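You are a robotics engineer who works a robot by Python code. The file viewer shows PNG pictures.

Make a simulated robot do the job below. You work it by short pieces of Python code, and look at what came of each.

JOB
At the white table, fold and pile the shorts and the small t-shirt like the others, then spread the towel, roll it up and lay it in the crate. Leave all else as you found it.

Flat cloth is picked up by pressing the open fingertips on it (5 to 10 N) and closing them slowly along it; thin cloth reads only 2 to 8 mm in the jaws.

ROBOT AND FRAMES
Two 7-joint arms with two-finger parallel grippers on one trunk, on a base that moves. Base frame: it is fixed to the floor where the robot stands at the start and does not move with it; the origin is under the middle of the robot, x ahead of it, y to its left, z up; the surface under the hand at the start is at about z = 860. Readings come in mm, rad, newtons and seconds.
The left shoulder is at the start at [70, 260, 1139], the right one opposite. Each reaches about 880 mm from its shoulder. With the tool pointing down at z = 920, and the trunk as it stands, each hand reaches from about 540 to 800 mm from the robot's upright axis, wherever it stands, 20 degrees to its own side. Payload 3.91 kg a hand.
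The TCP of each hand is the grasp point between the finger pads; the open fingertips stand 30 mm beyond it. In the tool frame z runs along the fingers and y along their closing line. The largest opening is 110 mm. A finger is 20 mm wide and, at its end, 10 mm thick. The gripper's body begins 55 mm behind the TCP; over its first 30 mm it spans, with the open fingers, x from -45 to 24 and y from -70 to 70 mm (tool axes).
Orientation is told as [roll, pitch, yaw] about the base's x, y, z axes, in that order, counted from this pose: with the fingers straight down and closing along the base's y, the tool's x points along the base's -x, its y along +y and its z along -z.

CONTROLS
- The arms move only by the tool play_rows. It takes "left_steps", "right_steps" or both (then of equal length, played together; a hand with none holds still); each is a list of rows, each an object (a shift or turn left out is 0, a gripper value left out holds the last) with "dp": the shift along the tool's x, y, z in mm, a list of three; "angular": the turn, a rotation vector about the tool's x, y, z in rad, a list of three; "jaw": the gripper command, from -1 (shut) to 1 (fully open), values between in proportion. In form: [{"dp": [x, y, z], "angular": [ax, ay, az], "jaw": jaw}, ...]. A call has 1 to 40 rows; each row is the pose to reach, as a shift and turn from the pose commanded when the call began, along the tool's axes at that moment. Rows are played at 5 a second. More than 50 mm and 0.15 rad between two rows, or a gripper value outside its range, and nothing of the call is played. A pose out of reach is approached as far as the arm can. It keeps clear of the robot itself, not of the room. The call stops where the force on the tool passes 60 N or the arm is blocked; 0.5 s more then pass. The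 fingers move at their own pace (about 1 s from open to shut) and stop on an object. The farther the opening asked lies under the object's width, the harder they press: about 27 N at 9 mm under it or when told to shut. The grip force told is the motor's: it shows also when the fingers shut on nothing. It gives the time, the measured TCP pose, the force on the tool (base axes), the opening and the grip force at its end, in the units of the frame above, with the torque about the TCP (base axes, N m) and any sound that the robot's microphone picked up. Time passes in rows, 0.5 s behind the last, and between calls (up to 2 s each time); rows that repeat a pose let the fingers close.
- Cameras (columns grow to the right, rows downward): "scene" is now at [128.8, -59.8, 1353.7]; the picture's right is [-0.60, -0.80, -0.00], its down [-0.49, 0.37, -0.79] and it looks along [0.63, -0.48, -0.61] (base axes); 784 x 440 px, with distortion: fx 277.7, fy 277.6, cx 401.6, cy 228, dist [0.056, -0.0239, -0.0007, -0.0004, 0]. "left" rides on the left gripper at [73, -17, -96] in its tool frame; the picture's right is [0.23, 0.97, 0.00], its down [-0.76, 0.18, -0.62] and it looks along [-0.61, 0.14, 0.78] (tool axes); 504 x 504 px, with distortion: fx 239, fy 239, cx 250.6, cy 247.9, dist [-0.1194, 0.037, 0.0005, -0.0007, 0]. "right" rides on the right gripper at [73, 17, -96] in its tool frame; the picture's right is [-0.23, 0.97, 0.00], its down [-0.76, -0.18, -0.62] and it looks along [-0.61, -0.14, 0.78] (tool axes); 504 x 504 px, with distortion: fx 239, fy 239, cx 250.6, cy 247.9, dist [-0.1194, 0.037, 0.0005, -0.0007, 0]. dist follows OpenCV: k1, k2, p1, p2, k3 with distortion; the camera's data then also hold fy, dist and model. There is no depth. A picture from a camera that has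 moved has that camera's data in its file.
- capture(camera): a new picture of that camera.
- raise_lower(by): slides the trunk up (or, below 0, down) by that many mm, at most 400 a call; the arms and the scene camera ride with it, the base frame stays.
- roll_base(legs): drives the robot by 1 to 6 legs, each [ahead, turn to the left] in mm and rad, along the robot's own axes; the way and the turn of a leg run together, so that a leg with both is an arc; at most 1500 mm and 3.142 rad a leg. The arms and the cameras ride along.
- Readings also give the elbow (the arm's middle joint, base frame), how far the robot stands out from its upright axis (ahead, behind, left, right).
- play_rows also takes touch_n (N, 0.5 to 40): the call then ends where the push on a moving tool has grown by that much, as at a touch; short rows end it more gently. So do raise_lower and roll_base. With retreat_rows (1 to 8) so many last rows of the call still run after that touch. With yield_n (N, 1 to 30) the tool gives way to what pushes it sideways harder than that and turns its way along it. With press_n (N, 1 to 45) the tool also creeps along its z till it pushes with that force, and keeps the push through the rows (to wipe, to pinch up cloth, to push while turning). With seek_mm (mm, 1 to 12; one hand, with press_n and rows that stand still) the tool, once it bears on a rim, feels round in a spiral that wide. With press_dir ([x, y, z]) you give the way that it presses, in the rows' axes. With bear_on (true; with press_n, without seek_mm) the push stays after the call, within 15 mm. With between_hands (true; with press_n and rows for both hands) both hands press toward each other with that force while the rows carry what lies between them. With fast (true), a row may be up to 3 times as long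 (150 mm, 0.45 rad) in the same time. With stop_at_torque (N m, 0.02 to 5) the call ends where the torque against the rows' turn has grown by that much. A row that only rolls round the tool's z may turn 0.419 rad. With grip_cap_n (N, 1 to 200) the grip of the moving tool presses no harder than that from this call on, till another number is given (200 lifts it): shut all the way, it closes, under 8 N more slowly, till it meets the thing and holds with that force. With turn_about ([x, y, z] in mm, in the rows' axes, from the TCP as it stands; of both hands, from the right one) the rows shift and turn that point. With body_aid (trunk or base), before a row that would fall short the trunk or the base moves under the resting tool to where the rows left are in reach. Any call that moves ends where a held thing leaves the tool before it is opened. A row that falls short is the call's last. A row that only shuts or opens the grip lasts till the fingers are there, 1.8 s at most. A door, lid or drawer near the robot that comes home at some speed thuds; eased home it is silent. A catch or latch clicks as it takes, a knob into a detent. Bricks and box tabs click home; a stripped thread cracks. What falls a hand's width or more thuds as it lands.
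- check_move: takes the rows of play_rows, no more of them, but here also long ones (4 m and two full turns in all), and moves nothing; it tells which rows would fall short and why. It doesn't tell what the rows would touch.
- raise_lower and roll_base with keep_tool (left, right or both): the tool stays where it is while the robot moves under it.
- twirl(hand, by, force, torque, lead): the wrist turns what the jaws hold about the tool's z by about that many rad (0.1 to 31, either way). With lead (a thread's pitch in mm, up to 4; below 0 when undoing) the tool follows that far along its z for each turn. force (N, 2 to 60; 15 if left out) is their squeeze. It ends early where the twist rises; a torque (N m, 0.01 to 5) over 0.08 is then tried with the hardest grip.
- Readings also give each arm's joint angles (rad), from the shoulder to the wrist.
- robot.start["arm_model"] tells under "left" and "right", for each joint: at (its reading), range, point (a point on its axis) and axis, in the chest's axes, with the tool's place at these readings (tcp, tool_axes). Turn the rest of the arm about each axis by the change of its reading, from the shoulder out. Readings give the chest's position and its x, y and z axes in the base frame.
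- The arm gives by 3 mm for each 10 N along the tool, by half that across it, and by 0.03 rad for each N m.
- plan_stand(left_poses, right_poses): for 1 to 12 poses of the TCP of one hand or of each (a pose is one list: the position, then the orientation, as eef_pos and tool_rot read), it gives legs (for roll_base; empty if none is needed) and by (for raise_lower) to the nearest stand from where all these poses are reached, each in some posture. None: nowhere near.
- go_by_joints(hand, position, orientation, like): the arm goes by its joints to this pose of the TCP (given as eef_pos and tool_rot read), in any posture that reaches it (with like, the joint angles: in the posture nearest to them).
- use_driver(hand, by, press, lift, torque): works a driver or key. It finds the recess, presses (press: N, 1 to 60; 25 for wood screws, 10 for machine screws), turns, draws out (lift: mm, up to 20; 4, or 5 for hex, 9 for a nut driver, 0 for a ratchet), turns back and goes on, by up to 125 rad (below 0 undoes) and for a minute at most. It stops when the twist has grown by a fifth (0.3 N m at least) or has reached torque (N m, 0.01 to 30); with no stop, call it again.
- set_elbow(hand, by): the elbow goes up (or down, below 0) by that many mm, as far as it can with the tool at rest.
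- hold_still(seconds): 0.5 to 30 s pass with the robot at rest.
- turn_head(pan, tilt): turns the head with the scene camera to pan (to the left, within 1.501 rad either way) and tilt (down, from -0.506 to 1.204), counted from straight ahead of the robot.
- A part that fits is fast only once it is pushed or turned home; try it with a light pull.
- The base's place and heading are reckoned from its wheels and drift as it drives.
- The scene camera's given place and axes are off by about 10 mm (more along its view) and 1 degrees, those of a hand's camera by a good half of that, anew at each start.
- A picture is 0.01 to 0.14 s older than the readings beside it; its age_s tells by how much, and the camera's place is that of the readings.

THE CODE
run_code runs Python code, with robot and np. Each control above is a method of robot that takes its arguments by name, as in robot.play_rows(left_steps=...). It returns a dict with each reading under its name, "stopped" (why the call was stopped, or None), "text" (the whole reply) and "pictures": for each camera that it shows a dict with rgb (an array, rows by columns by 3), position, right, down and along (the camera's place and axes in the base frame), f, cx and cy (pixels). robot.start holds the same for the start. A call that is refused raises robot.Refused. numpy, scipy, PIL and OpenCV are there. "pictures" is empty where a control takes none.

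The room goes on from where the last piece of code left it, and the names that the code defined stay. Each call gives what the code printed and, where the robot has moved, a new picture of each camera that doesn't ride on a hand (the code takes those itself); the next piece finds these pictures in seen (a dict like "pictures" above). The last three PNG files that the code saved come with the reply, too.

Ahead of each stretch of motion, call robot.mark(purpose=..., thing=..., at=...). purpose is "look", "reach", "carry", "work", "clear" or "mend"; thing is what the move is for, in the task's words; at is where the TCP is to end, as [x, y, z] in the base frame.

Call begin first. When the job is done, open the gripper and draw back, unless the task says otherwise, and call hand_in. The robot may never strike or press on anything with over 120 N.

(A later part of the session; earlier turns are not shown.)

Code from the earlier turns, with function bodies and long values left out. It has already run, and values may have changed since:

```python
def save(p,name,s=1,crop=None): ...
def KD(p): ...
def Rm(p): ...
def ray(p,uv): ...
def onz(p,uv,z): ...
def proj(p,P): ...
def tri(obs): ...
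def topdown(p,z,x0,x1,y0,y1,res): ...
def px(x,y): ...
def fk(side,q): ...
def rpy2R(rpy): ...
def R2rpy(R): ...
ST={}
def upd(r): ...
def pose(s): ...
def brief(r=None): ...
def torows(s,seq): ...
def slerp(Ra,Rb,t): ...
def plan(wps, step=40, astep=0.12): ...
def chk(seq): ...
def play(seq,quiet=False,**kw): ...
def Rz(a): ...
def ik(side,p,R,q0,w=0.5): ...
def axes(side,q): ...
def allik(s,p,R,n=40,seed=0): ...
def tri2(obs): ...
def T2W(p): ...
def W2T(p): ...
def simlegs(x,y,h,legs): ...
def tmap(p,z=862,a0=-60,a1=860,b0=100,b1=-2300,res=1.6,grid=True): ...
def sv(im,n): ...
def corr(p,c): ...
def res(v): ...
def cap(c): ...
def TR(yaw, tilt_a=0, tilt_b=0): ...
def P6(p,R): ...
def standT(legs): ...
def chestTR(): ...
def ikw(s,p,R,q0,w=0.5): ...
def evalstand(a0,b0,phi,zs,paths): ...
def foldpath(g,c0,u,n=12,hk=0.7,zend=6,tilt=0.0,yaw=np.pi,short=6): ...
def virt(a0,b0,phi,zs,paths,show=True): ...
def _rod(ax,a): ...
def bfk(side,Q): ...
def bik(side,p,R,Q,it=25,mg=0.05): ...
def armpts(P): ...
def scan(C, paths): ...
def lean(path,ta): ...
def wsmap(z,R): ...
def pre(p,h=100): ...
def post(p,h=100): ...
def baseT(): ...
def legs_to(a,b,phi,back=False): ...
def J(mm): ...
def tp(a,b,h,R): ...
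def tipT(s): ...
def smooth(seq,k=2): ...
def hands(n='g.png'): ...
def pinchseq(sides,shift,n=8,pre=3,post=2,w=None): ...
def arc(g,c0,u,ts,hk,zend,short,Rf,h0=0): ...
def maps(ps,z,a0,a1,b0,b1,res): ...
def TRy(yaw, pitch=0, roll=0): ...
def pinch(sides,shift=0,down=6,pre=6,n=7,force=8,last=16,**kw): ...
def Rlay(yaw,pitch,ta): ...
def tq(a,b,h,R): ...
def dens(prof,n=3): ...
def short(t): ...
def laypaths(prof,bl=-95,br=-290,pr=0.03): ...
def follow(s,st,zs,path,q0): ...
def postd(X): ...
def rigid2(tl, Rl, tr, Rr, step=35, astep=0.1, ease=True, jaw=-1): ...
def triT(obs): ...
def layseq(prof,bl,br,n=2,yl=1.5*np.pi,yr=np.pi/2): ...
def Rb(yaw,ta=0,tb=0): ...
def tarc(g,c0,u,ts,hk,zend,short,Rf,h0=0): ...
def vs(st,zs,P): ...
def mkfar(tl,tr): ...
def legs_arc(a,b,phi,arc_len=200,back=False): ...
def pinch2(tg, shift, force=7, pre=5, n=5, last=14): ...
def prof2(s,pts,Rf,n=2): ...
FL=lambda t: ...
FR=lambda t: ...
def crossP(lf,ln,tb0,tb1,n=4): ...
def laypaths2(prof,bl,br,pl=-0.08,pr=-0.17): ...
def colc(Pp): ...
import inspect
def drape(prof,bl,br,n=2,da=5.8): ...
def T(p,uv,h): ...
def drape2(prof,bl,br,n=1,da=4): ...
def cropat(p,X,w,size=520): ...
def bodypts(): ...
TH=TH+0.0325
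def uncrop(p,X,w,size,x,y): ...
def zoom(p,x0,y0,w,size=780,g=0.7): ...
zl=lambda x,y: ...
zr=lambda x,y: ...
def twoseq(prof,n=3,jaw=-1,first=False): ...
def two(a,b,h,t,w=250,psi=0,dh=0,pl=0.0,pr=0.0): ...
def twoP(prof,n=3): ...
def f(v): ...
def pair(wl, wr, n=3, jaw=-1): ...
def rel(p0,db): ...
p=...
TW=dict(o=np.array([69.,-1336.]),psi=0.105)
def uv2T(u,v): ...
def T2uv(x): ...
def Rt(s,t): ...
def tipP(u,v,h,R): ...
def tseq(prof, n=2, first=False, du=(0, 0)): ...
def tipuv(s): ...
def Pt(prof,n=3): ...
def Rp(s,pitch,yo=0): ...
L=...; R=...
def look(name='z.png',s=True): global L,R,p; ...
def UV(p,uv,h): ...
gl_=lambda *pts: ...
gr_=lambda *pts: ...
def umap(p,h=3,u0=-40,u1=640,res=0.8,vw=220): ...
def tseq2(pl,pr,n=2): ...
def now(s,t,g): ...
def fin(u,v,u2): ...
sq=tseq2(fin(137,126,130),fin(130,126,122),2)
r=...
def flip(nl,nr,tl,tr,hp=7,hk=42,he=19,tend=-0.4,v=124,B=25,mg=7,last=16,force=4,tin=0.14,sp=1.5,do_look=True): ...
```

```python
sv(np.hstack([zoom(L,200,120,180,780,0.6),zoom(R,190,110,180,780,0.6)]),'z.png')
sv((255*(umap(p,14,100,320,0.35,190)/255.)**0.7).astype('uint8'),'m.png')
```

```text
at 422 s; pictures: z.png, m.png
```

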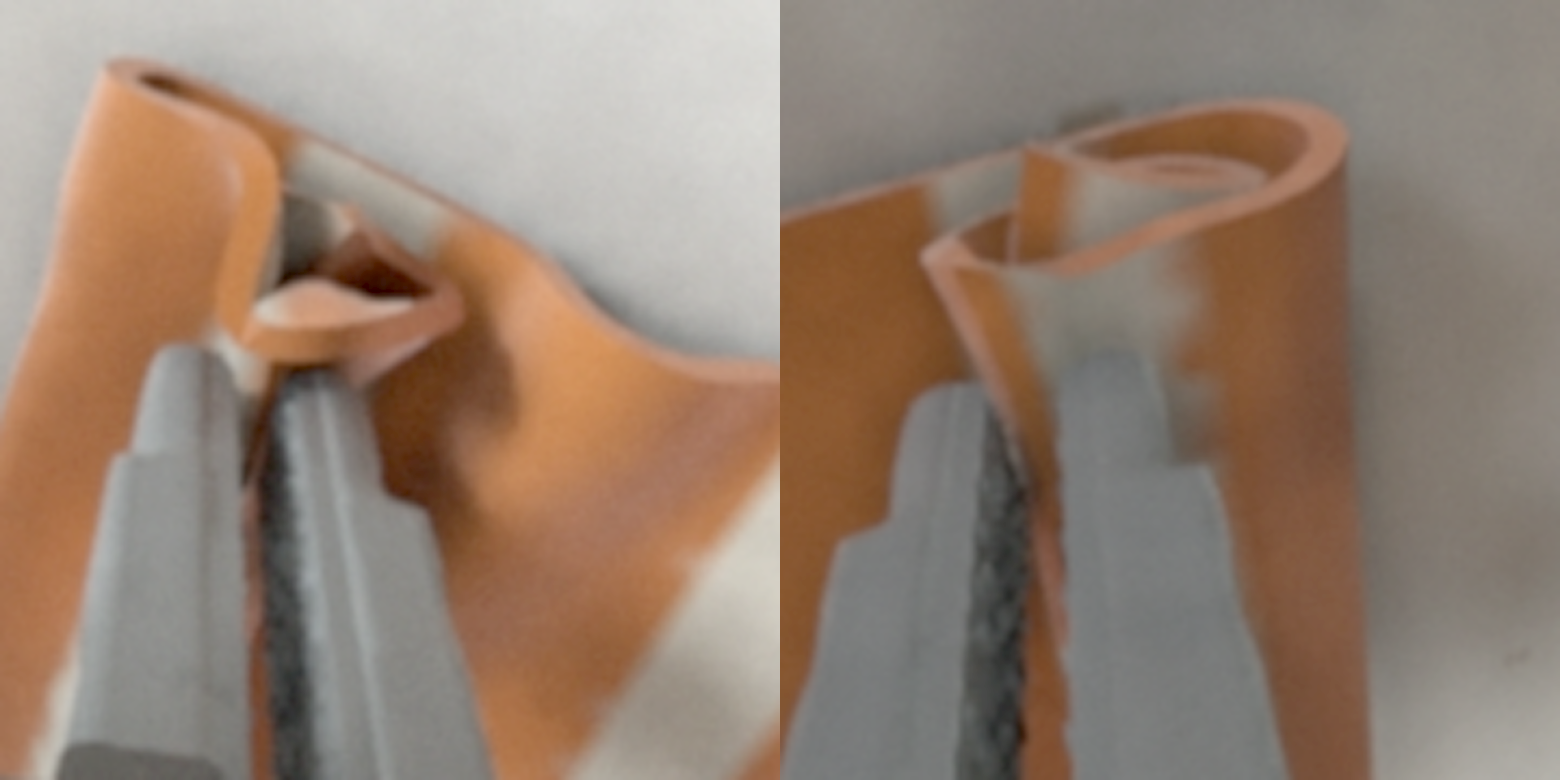

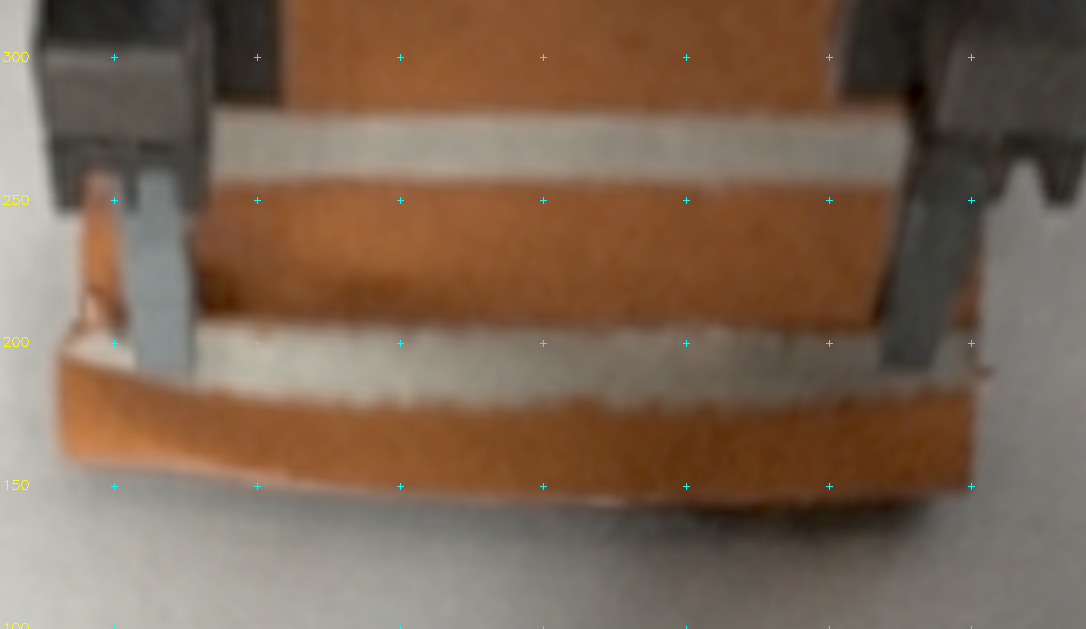

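```python
pl=[(193,19,-0.4,0,125.5),(180,35,-0.48,0,125.5),(156,46,-0.55,0,125.5),(152,33,-0.58,0,125.5),(166,25,-0.53,0,125.5),(183,20,-0.45,0,125.5)]
pr=[(193,19,-0.4,0,125.5),(178,30,-0.46,0,125.5),(156,38,-0.52,0,125.5),(152,34,-0.55,0,125.5),(162,27,-0.52,0,125.5),(174,20,-0.47,0,125.5)]
sq=tseq2(pl,pr,2); r=chk(sq)
if 'every row' in r['text']:
    robot.mark(purpose='mend',thing='towel roll, inner fold sticking out',at=list(sq['left'][-1][0]))
    r=play(sq); TW['u']=165; look()
```

```text
check(10 rows): every row is in reach
left [1061.3, -1415.3, 909.6] [-0.45, -0.003, -0.74] F [0.4, -1.3, 0.5] gap 5.9 gf 16.6 elb [927.0, -1389.0, 1274.0] q [1.401, -0.068, -2.246, 0.831, -1.18, 0.689, 1.023]
right [1241.4, -1590.5, 909.6] [0.468, 0.007, 2.398] F [-1.7, 0.9, 1.3] gap 4.6 gf 27.2 elb [1207.0, -1695.0, 1269.0] q [1.396, -0.093, -2.407, 0.707, -1.229, 0.805, 0.737]
t 424.4 base [747.4, -1839.9, 0.742] out [680.0, 280.0, 320.0, 320.0] chest [748.8, -1839.9, 1356.7]
>> left joints allow a turn about the tool's z of: [4.363, -2.269]
>> right joints allow a turn about the tool's z of: [2.443, -3.84]
at 424 s; pictures: scene, z.png
```

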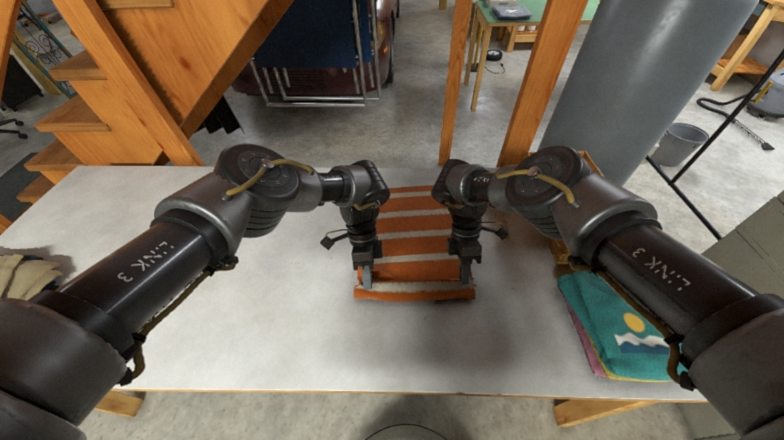

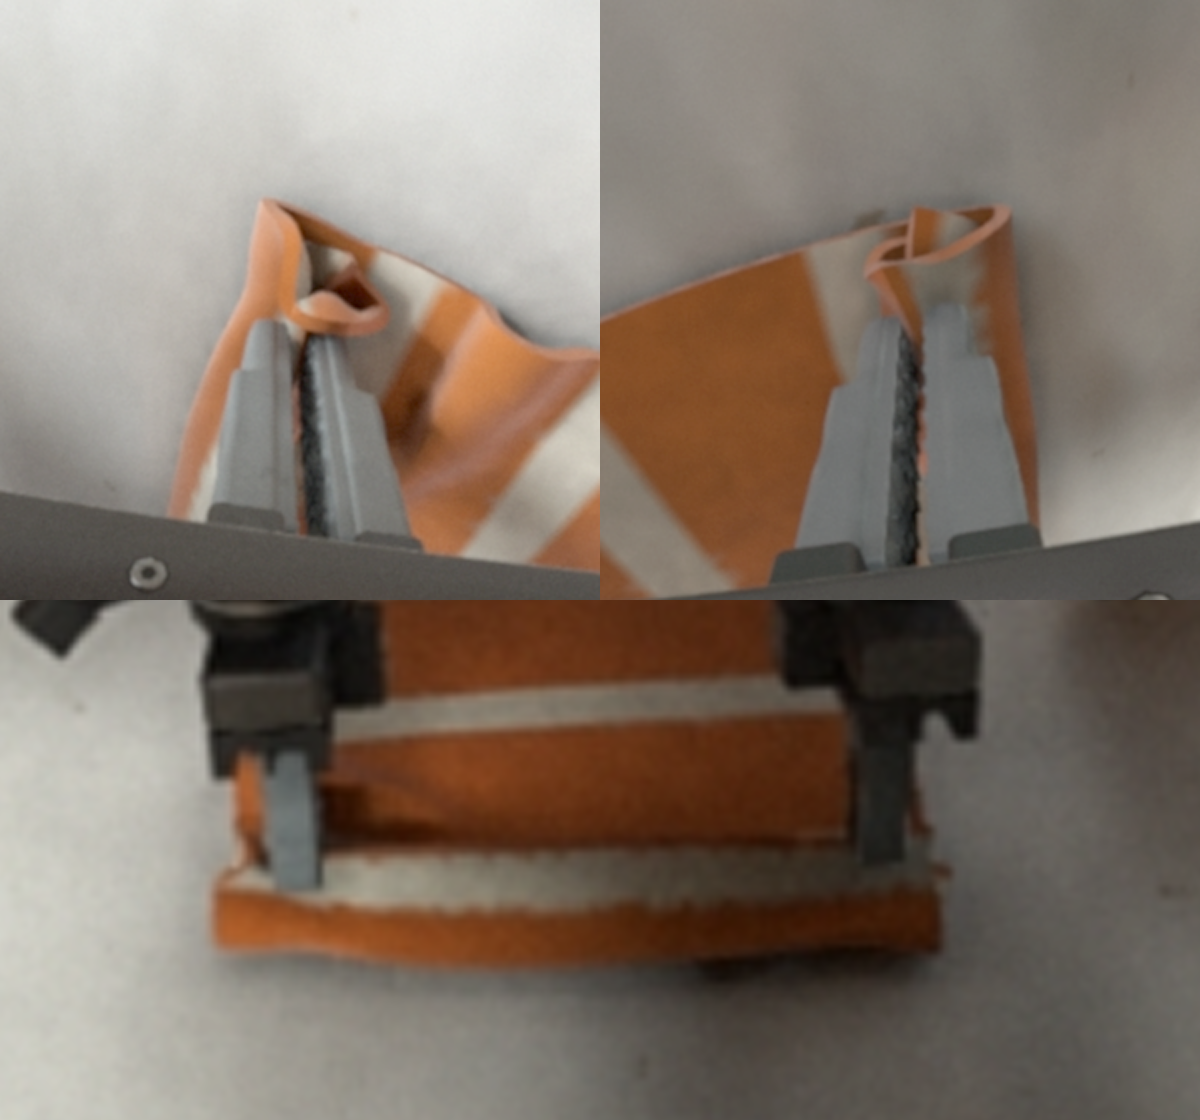

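```python
def fin(u,v,u2,t=-0.45,h=20,d=0):
    return [(u,h,t,0,v),(u+3+d,h-1,t*0.8,0,v),(u+9+d,h-1,t*0.55,16,v),(u+17+d,h-2,t*0.2,28,v),(u+24+d,h-2,-0.05,32,v),(u+26+d,h+2,0,34,v),(u+18,h+22,0.03,50,v-2),(u2,55,0.05,70,v-4)]
sq=tseq2(fin(183,125.5,182,d=4),fin(174,125.5,172,d=2),2); r=chk(sq)
if 'every row' in r['text']:
    robot.mark(purpose='work',thing='towel, roll it up',at=list(sq['left'][-1][0]))
    r=play(sq); TW['u']=170; look()
```

```text
check(14 rows): every row is in reach
left [1054.2, -1429.4, 946.3] [0.052, 0.0, -0.738] F [-0.4, -0.2, 0.0] gap 69.5 gf 0.0 elb [877.0, -1320.0, 1324.0] q [1.522, 0.166, -2.049, 1.607, -1.082, -0.119, 1.525]
right [1227.4, -1601.1, 945.7] [-0.056, -0.007, 2.407] F [-0.2, -0.3, -0.3] gap 70.2 gf 0.0 elb [1307.0, -1801.0, 1321.0] q [1.511, 0.312, -2.03, 1.642, -1.072, -0.14, 1.227]
t 427.9 base [747.5, -1839.9, 0.742] out [570.0, 280.0, 370.0, 420.0] chest [749.4, -1839.4, 1356.7]
>> left joints allow a turn about the tool's z of: [4.712, -1.571]
>> right joints allow a turn about the tool's z of: [1.92, -4.363]
at 428 s; pictures: scene, z.png
```

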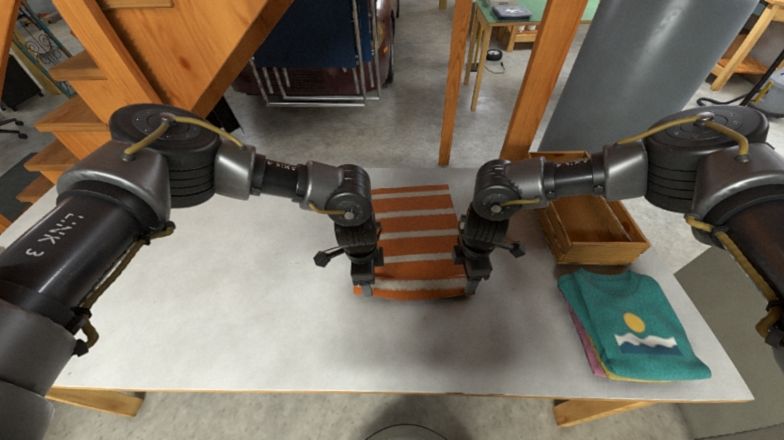

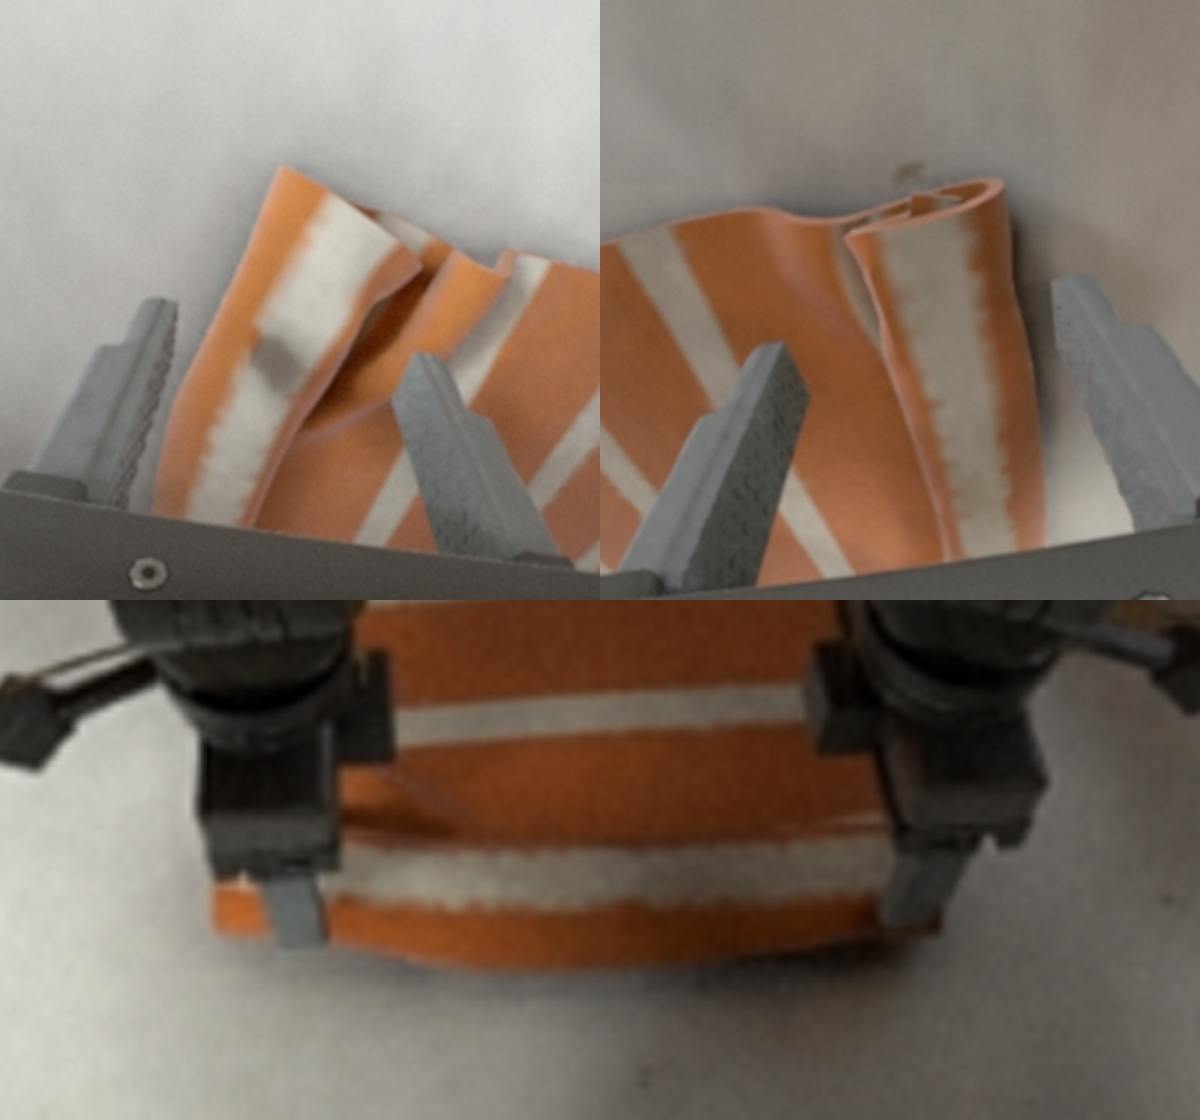

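```python
print('L near',UV(L,gl_((281,168),(240,260),(190,365),(155,470)),12),'far',UV(L,gl_((422,267),(368,315),(320,400),(255,518)),14))
print('R near',UV(R,gr_((1004,184),(1012,280),(1038,400),(1045,520)),12),'far',UV(R,gr_((846,238),(880,330),(915,430),(947,552)),14))
sv((255*(umap(p,12,100,640,0.6,190)/255.)**0.8).astype('uint8'),'m.png')
```

```text
L near [[176.0, 165.0], [168.0, 130.0], [156.0, 80.0], [145.0, 14.0]] far [[236.0, 143.0], [222.0, 119.0], [215.0, 74.0], [202.0, -13.0]]
R near [[139.0, -148.0], [140.0, -115.0], [136.0, -59.0], [139.0, 23.0]] far [[193.0, -143.0], [192.0, -106.0], [191.0, -54.0], [195.0, 40.0]]
at 428 s; pictures: m.png
```

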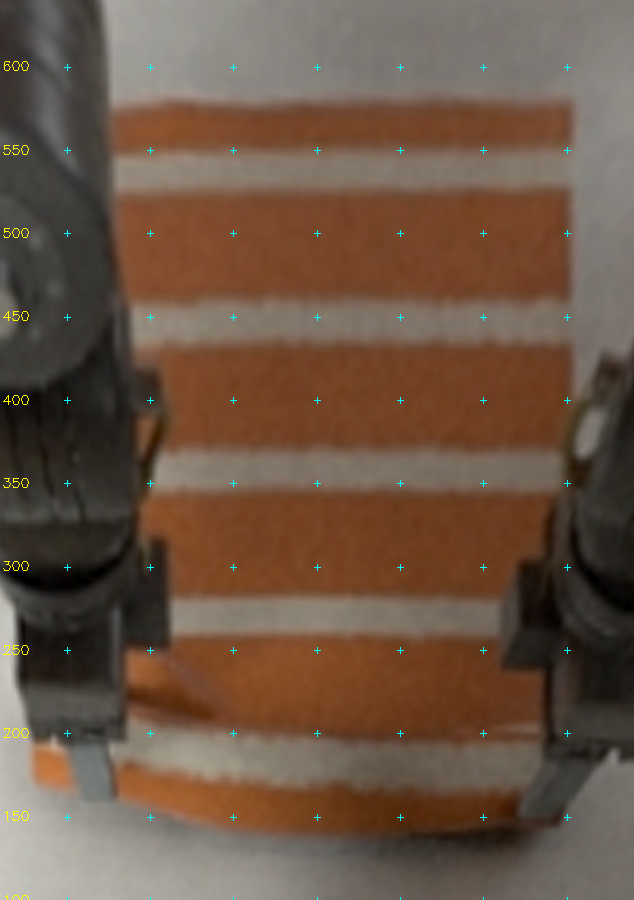

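```python
def flip2(nl,nr,ub,adv,hp=10,hk=34,he=24,tend=-0.58,v=112,B=22,mg=7,last=18,force=4,tin=0.25,sp=1.2,do_look=True,dv=0):
    # pinch the near edge, draw it back to ub, then carry it forward by adv
    g0=B+mg; ul=nl-mg+g0/2; ur=nr-mg+g0/2
    adv=np.broadcast_to(adv,2); ub=np.broadcast_to(ub,2)
    def app(s,u):
        u0,h0,_,_,v0=now(s,0,0); t0=float(np.arcsin((Rz(-TH)@pose(s)[1][:,2])[0])); gg=ST[s+'_finger_gap']
        return [(u0,h0,t0,gg,v0),(u+0.25*(u0-u),max(h0-8,hp+30),0.5*(t0+tin),g0,v),(u,hp+19,tin,g0,v),(u,hp+5,tin,g0,v)]
    sq=tseq2(app('left',ul),app('right',ur),2)
    def car(u0,h0,ub,adv):
        w=[(u0,h0,tin,0,v)]
        if u0-ub>5: w+=[(u0+0.5*(ub-u0),h0+5,tin,0,v+sp/2),(ub,h0+7,tin-0.08,0,v+sp)]
        w+=[(ub+5,h0+0.65*(hk-h0),tin+0.35*(tend-tin),0,v+sp),(ub+0.35*adv,hk,tin+0.65*(tend-tin),0,v+sp),(ub+0.7*adv,hk-1,tin+0.9*(tend-tin),0,v+sp),(ub+adv,he,tend,0,v+sp)]
        return w
    s2=tseq2(car(nl+B-5,hp,ub[0],adv[0]),car(nr+B-5,hp,ub[1],adv[1]),3)
    if 'every row' not in chk({s:sq[s]+s2[s] for s in sq})['text']: return
    robot.mark(purpose='reach',thing='towel roll, near edge',at=list(sq['left'][-1][0]))
    play(sq,quiet=True)
    r=pinch2({'left':(*uv2T(ul,v),hp),'right':(*uv2T(ur,-v),hp)},{'left':1,'right':-1},force=force,pre=1,n=3,last=last)
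    print(tipuv('left'),tipuv('right'))
    La,Ra=cap('left'),cap('right'); sv(np.hstack([zoom(La,130,65,240,600),zoom(Ra,130,65,240,600)]),'y.png')
    if min(ST['left_finger_gap'],ST['right_finger_gap'])<3.5: print('missed'); return
    a_,b_=tipuv('left'),tipuv('right')
    s2=tseq2(car(a_[0],a_[2],ub[0],adv[0]),car(b_[0],b_[2],ub[1],adv[1]),3)
    robot.mark(purpose='work',thing='towel, roll it up',at=list(s2['left'][-1][0]))
    play(s2); TW['u']=ub.mean()+adv.mean()-15
    if do_look: look()
flip2(162,142,72,62)
```

```text
check(24 rows): every row is in reach
left [1056.0, -1441.0, 903.2] [0.251, 0.002, -0.738] F [-0.9, -1.6, 3.5] gap 6.6 gf 16.9 elb [888.0, -1337.0, 1291.0] q [1.438, 0.11, -2.129, 1.642, -1.019, -0.421, 1.613]
right [1208.3, -1606.8, 902.3] [-0.248, 0.003, 2.405] F [-1.9, -0.1, 2.0] gap 4.6 gf 16.6 elb [1303.0, -1804.0, 1282.0] q [1.405, 0.309, -2.072, 1.735, -0.981, -0.482, 1.288]
t 431.3 base [747.4, -1839.9, 0.742] out [540.0, 280.0, 340.0, 420.0] chest [748.4, -1840.3, 1357.1]
>> left joints allow a turn about the tool's z of: [4.712, -1.571]
>> right joints allow a turn about the tool's z of: [1.92, -4.538]
[180.9 112.3  12.1] [ 160.8 -112.    11.2]
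left [1040.3, -1457.2, 910.7] [-0.581, 0.002, -0.74] F [-0.6, -0.5, 1.3] gap 5.1 gf 26.9 elb [929.0, -1393.0, 1269.0] q [1.386, -0.077, -2.231, 0.901, -1.215, 0.754, 1.065]
right [1207.0, -1609.6, 911.2] [0.576, 0.0, 2.402] F [-0.3, 0.6, 0.0] gap 4.4 gf 15.9 elb [1210.0, -1697.0, 1268.0] q [1.391, -0.08, -2.36, 0.798, -1.29, 0.813, 0.752]
t 435.6 base [747.5, -1839.9, 0.742] out [660.0, 280.0, 320.0, 320.0] chest [748.7, -1840.1, 1357.2]
>> left joints allow a turn about the tool's z of: [4.363, -2.094]
>> right joints allow a turn about the tool's z of: [2.443, -4.014]
at 436 s; pictures: scene, y.png, z.png
```

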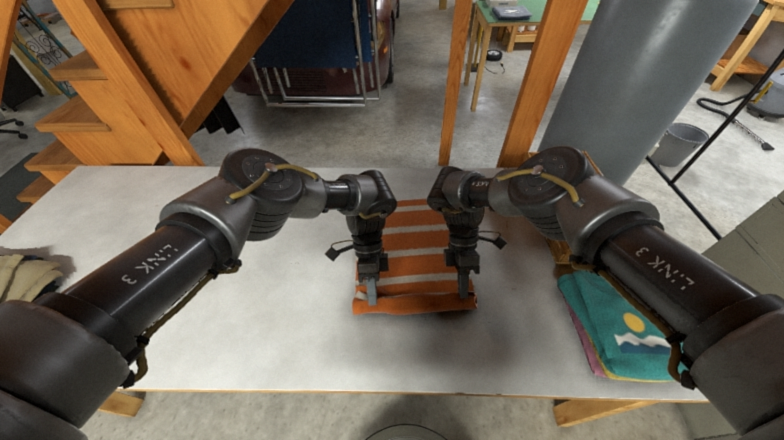

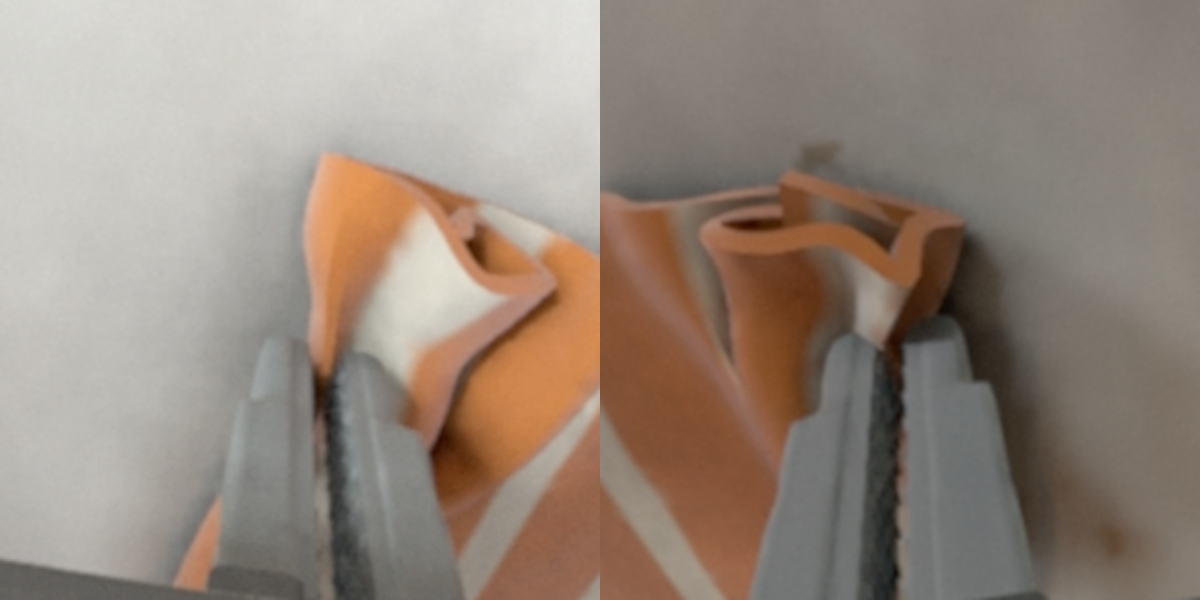

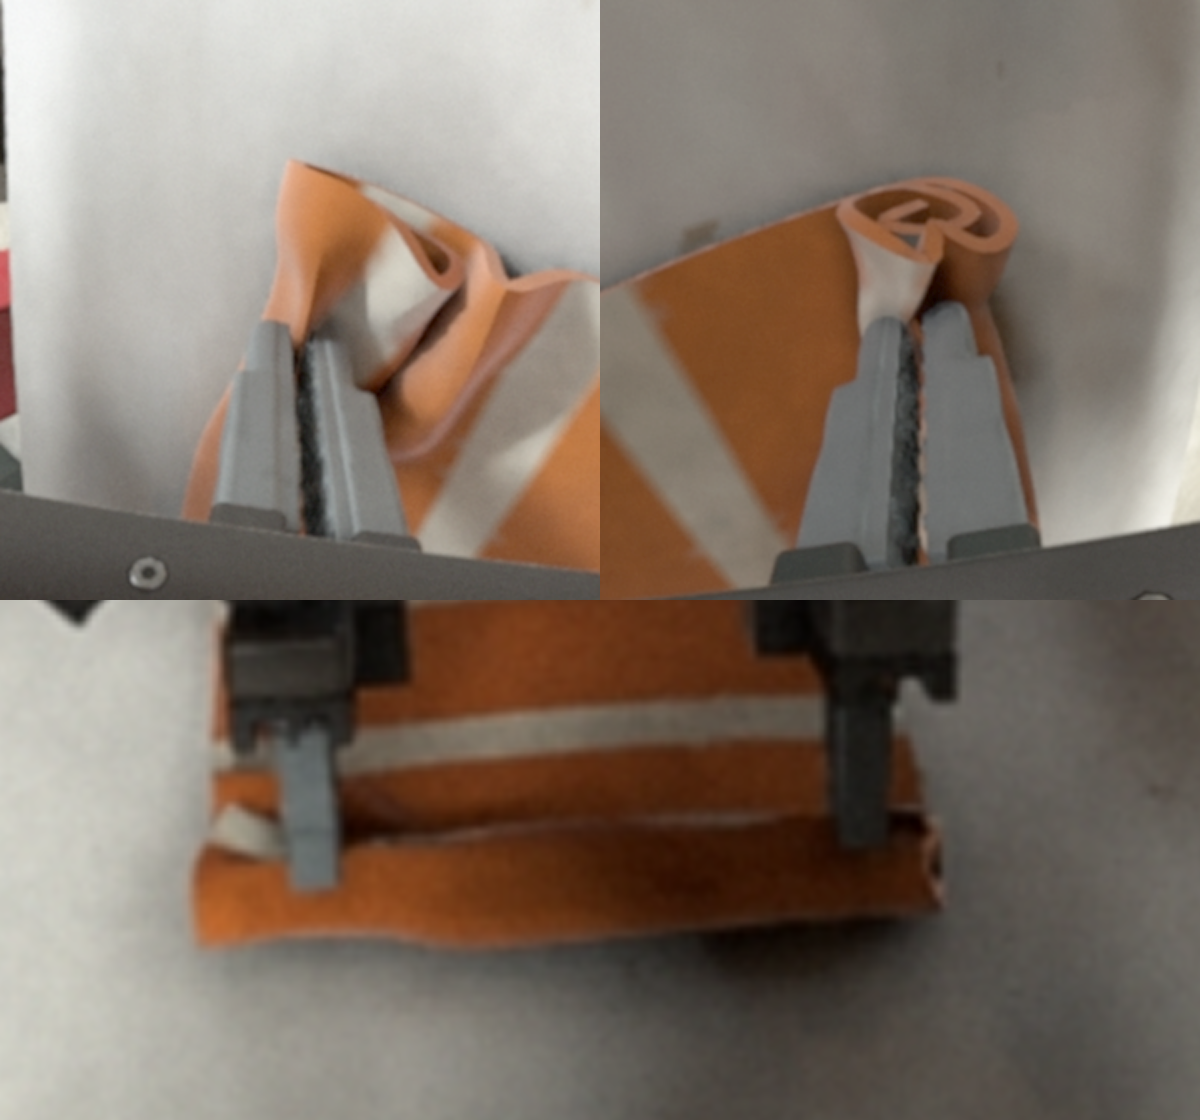

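```python
pl=[(134,24,-0.58,0,113),(110,32,-0.55,0,112),(86,40,-0.55,0,108),(86,54,-0.65,0,106),(110,56,-0.68,0,109),(134,48,-0.62,0,111.5),(146,32,-0.56,0,112.5)]
pr=[(134,24,-0.58,0,113),(128,27,-0.58,0,113),(120,29,-0.58,0,113),(120,31,-0.6,0,113),(126,31,-0.6,0,113),(134,29,-0.58,0,113),(138,27,-0.56,0,113)]
sq=tseq2(pl,pr,2); r=chk(sq)
if 'every row' in r['text']:
    robot.mark(purpose='mend',thing='towel roll, left end',at=list(sq['left'][-1][0]))
    r=play({s:q[:6] for s,q in sq.items()},quiet=True); La=cap('left')
    r=play({s:q[6:10] for s,q in sq.items()}); Lb=cap('left')
    sv(np.hstack([zoom(La,110,40,300,600),zoom(Lb,110,40,300,600)]),'y.png')
    TW['u']=120; look()
```

```text
check(12 rows): every row is in reach
left [1041.9, -1457.8, 934.5] [-0.618, 0.003, -0.74] F [-0.4, 0.0, -0.1] gap 5.1 gf 27.0 elb [931.0, -1391.0, 1284.0] q [1.426, -0.079, -2.231, 0.918, -1.255, 0.815, 1.052]
right [1207.7, -1609.9, 915.5] [0.586, -0.002, 2.402] F [-0.2, 0.1, -0.7] gap 4.4 gf 16.6 elb [1210.0, -1696.0, 1270.0] q [1.398, -0.084, -2.363, 0.796, -1.306, 0.829, 0.738]
t 438.6 base [747.5, -1839.9, 0.742] out [660.0, 280.0, 320.0, 320.0] chest [749.7, -1840.1, 1356.8]
>> left joints allow a turn about the tool's z of: [4.363, -2.094]
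>> right joints allow a turn about the tool's z of: [2.269, -4.014]
at 439 s; pictures: scene, y.png, z.png
```

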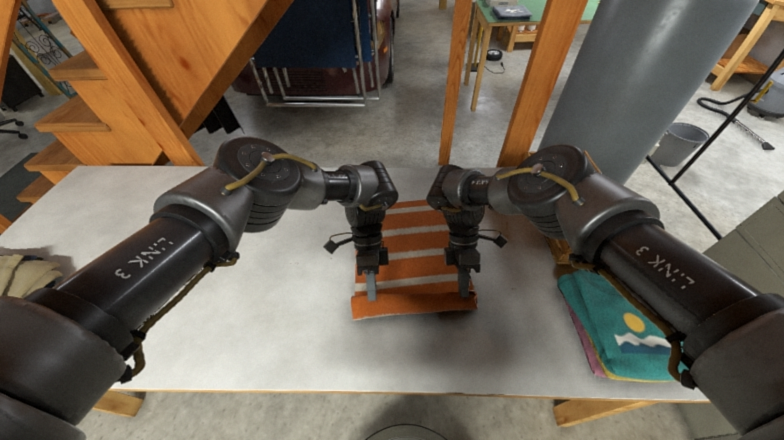

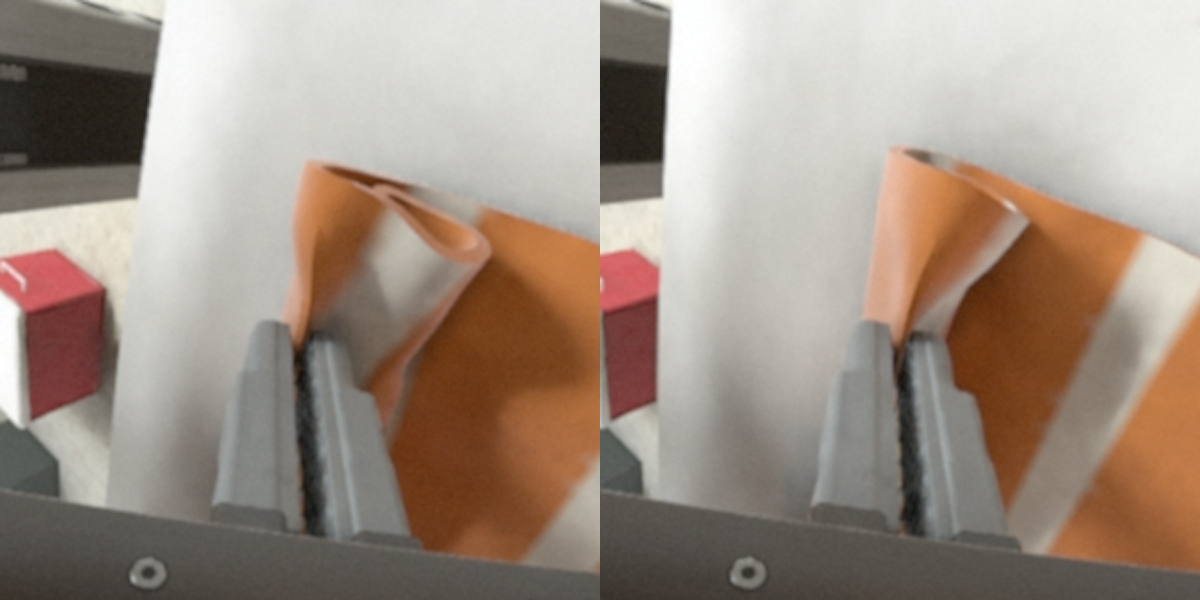

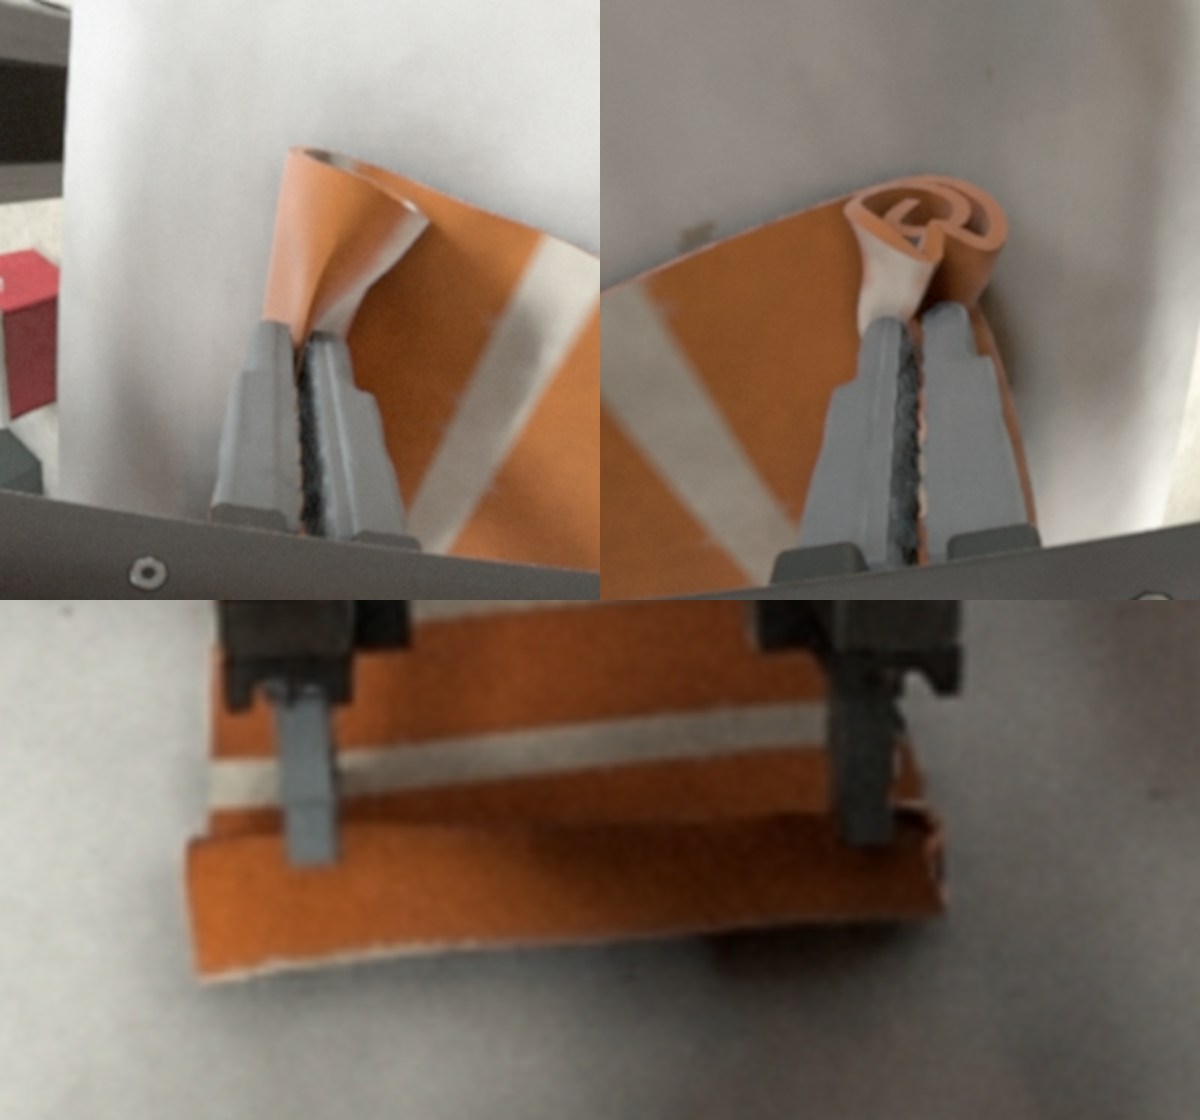

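```python
pl=[(134,48,-0.62,0,111.5),(138,38,-0.58,0,112),(138,29,-0.55,0,112.5),(142,29,-0.5,16,112.5),(147,31,-0.38,26,112.5),(145,44,-0.2,32,112.5),(128,62,0.02,45,110)]
pr=[(134,29,-0.58,0,113),(137,28,-0.57,0,113),(140,27,-0.55,0,113),(144,27,-0.5,16,113),(149,30,-0.38,26,113),(147,44,-0.2,32,113),(130,62,0.02,45,110)]
sq=tseq2(pl,pr,2); r=chk(sq)
if 'every row' in r['text']:
    robot.mark(purpose='work',thing='towel, roll it up',at=list(sq['left'][-1][0]))
    r=play(sq); TW['u']=120; look()
    sv((255*(umap(p,8,50,560,0.6,200)/255.)**0.8).astype('uint8'),'m.png')
```

```text
check(12 rows): every row is in reach
left [1026.5, -1475.7, 954.3] [0.016, 0.0, -0.738] F [-0.7, 0.2, 0.0] gap 44.7 gf 0.0 elb [881.0, -1324.0, 1322.0] q [1.515, 0.152, -2.014, 1.768, -1.138, -0.155, 1.684]
right [1190.4, -1622.8, 954.4] [-0.024, 0.003, 2.402] F [-0.1, -0.6, -0.1] gap 44.9 gf 0.1 elb [1307.0, -1799.0, 1322.0] q [1.513, 0.309, -2.005, 1.785, -1.136, -0.173, 1.37]
t 441.6 base [747.5, -1839.9, 0.742] out [530.0, 280.0, 360.0, 420.0] chest [749.2, -1839.6, 1356.2]
>> left joints allow a turn about the tool's z of: [4.887, -1.396]
>> right joints allow a turn about the tool's z of: [1.745, -4.538]
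at 442 s; pictures: scene, z.png, m.png
```

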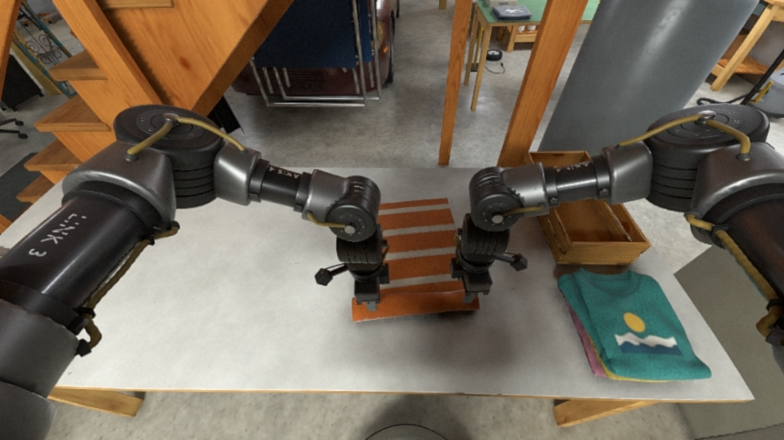

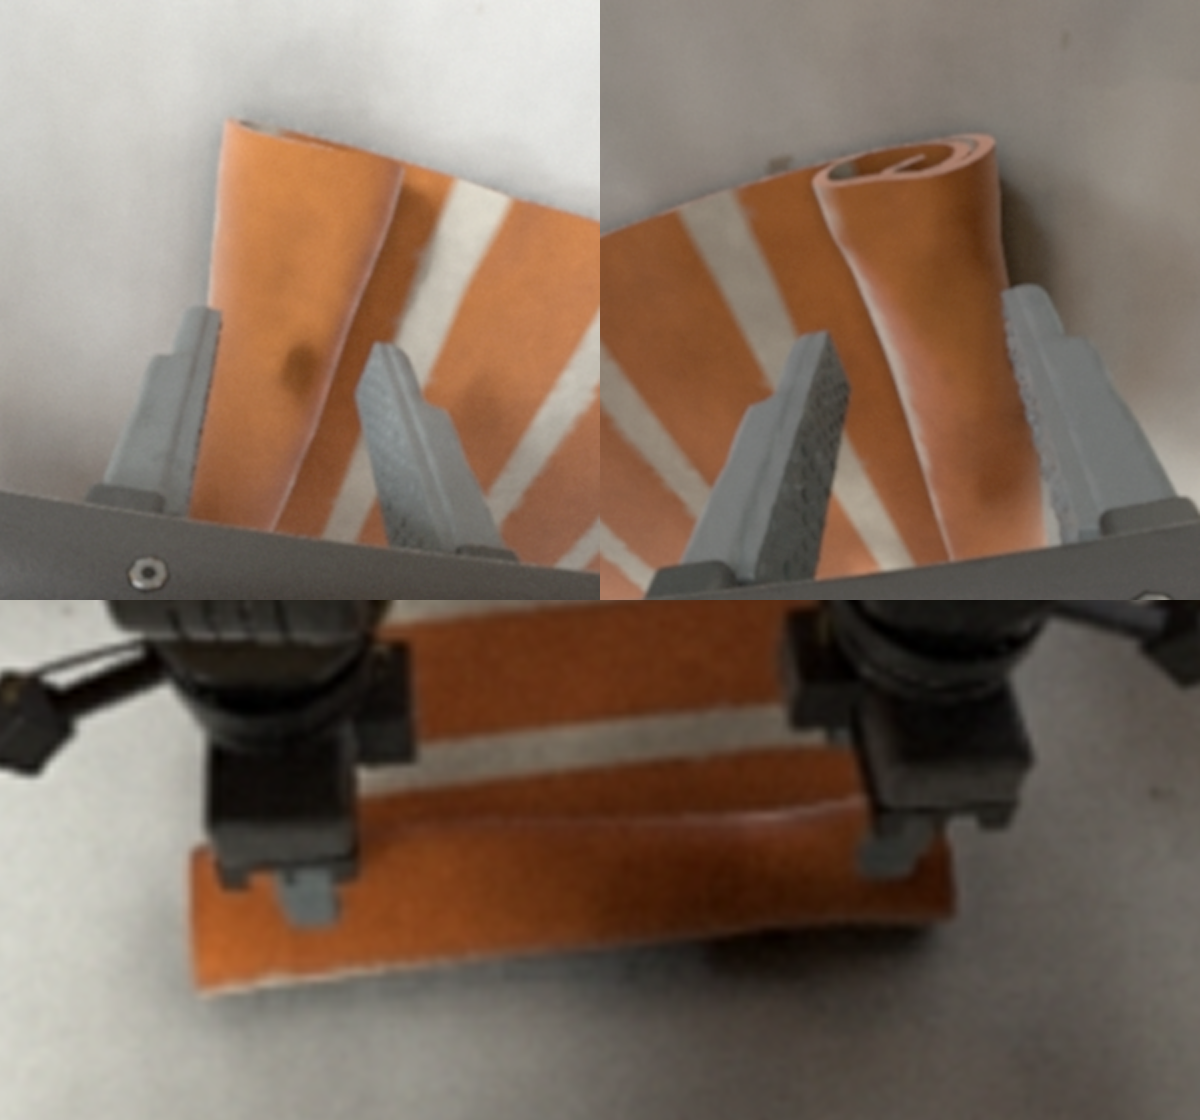

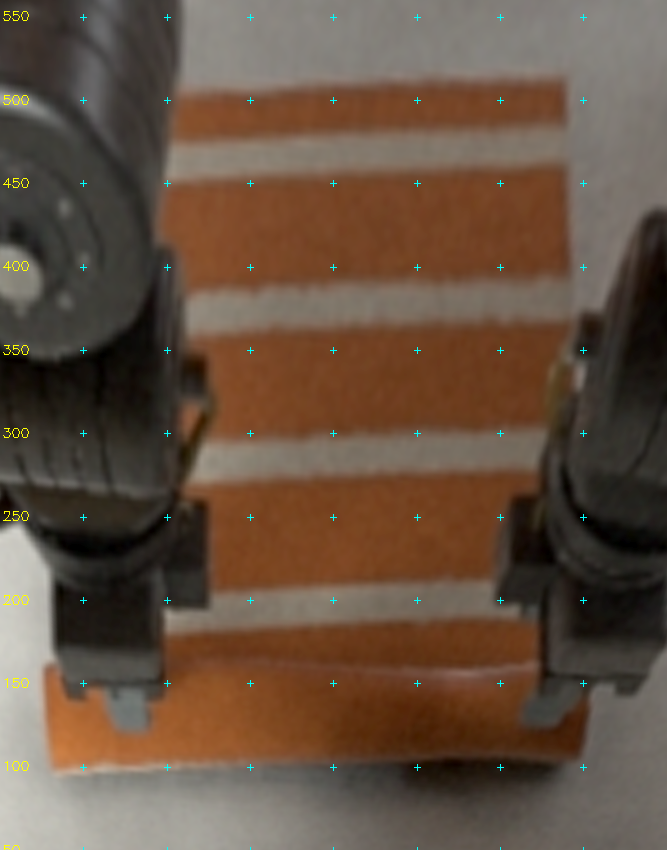

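```python
TW['o']=uv2T(0,5); TW['psi']+=0.033
print('L near',UV(L,gl_((227,122),(217,210),(210,295),(190,505)),14),'far',UV(L,gl_((404,168),(365,262),(322,390),(275,520)),16))
print('R near',UV(R,gr_((996,145),(1000,220),(1006,280)),16),'far',UV(R,gr_((814,182),(850,275),(900,390),(950,555)),18))
print(tipuv('left'),tipuv('right'))
sv((255*(umap(p,15,50,260,0.4,200)/255.)**0.8).astype('uint8'),'m.png')
```

```text
L near [[105.0, 155.0], [105.0, 125.0], [107.0, 92.0], [109.0, -37.0]] far [[167.0, 153.0], [164.0, 117.0], [162.0, 56.0], [159.0, -39.0]]
R near [[91.0, -155.0], [94.0, -131.0], [96.0, -109.0]] far [[150.0, -160.0], [150.0, -127.0], [147.0, -73.0], [154.0, 48.0]]
[131.9 101.4  62.3] [ 126.4 -118.8   62.4]
at 442 s; pictures: m.png
```

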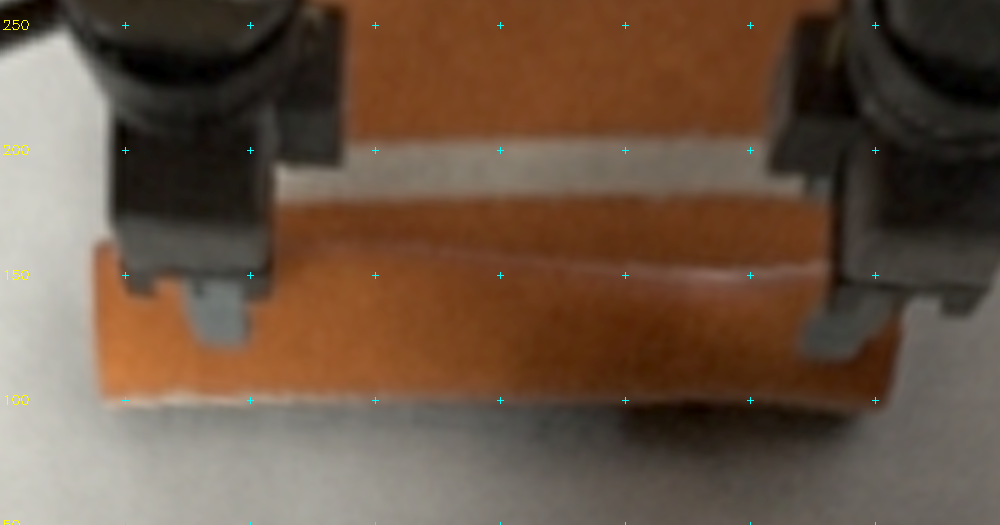

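```python
src=inspect.getsource(flip2).replace("(ub+0.35*adv,hk,","(ub+0.38*adv,hk,").replace("(ub+0.7*adv,hk-1,","(ub+0.85*adv,hk-5,").replace("(ub+5,h0+0.65*(hk-h0)","(ub+6,h0+0.7*(hk-h0)")
FL=src; exec(src)
flip2(102,98,82,(60,56),hp=14,hk=53,he=31,tend=-0.55,v=112,B=23,last=18,force=3)
```

```text
check(24 rows): every row is in reach
left [1007.3, -1482.1, 908.7] [0.251, -0.005, -0.709] F [0.3, -1.2, 0.7] gap 4.0 gf 27.0 elb [887.0, -1338.0, 1281.0] q [1.412, 0.11, -2.11, 1.862, -1.145, -0.55, 1.866]
right [1175.2, -1629.5, 906.8] [-0.244, -0.004, 2.436] F [-1.8, -0.2, 1.8] gap 8.6 gf 18.8 elb [1303.0, -1805.0, 1280.0] q [1.4, 0.309, -2.08, 1.874, -1.023, -0.557, 1.386]
t 445.1 base [747.5, -1839.9, 0.742] out [510.0, 280.0, 350.0, 420.0] chest [748.6, -1840.2, 1357.1]
>> left joints allow a turn about the tool's z of: [5.061, -1.222]
>> right joints allow a turn about the tool's z of: [1.745, -4.538]
[121.5 111.7  17.6] [ 118.  -111.4   15.6]
left [1034.4, -1447.6, 917.9] [-0.55, 0.004, -0.702] F [0.3, -1.0, 0.8] gap 3.7 gf 27.2 elb [913.0, -1369.0, 1277.0] q [1.401, 0.002, -2.15, 1.004, -1.216, 0.658, 1.127]
right [1203.9, -1597.1, 918.7] [0.548, 0.007, 2.433] F [-1.0, 0.7, -0.2] gap 7.7 gf 16.7 elb [1203.0, -1690.0, 1272.0] q [1.398, -0.106, -2.332, 0.778, -1.326, 0.775, 0.724]
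t 449.3 base [747.5, -1839.9, 0.742] out [660.0, 280.0, 330.0, 320.0] chest [748.8, -1840.2, 1357.1]
>> left joints allow a turn about the tool's z of: [4.538, -1.92]
>> right joints allow a turn about the tool's z of: [2.269, -4.014]
at 449 s; pictures: scene, y.png, z.png
```

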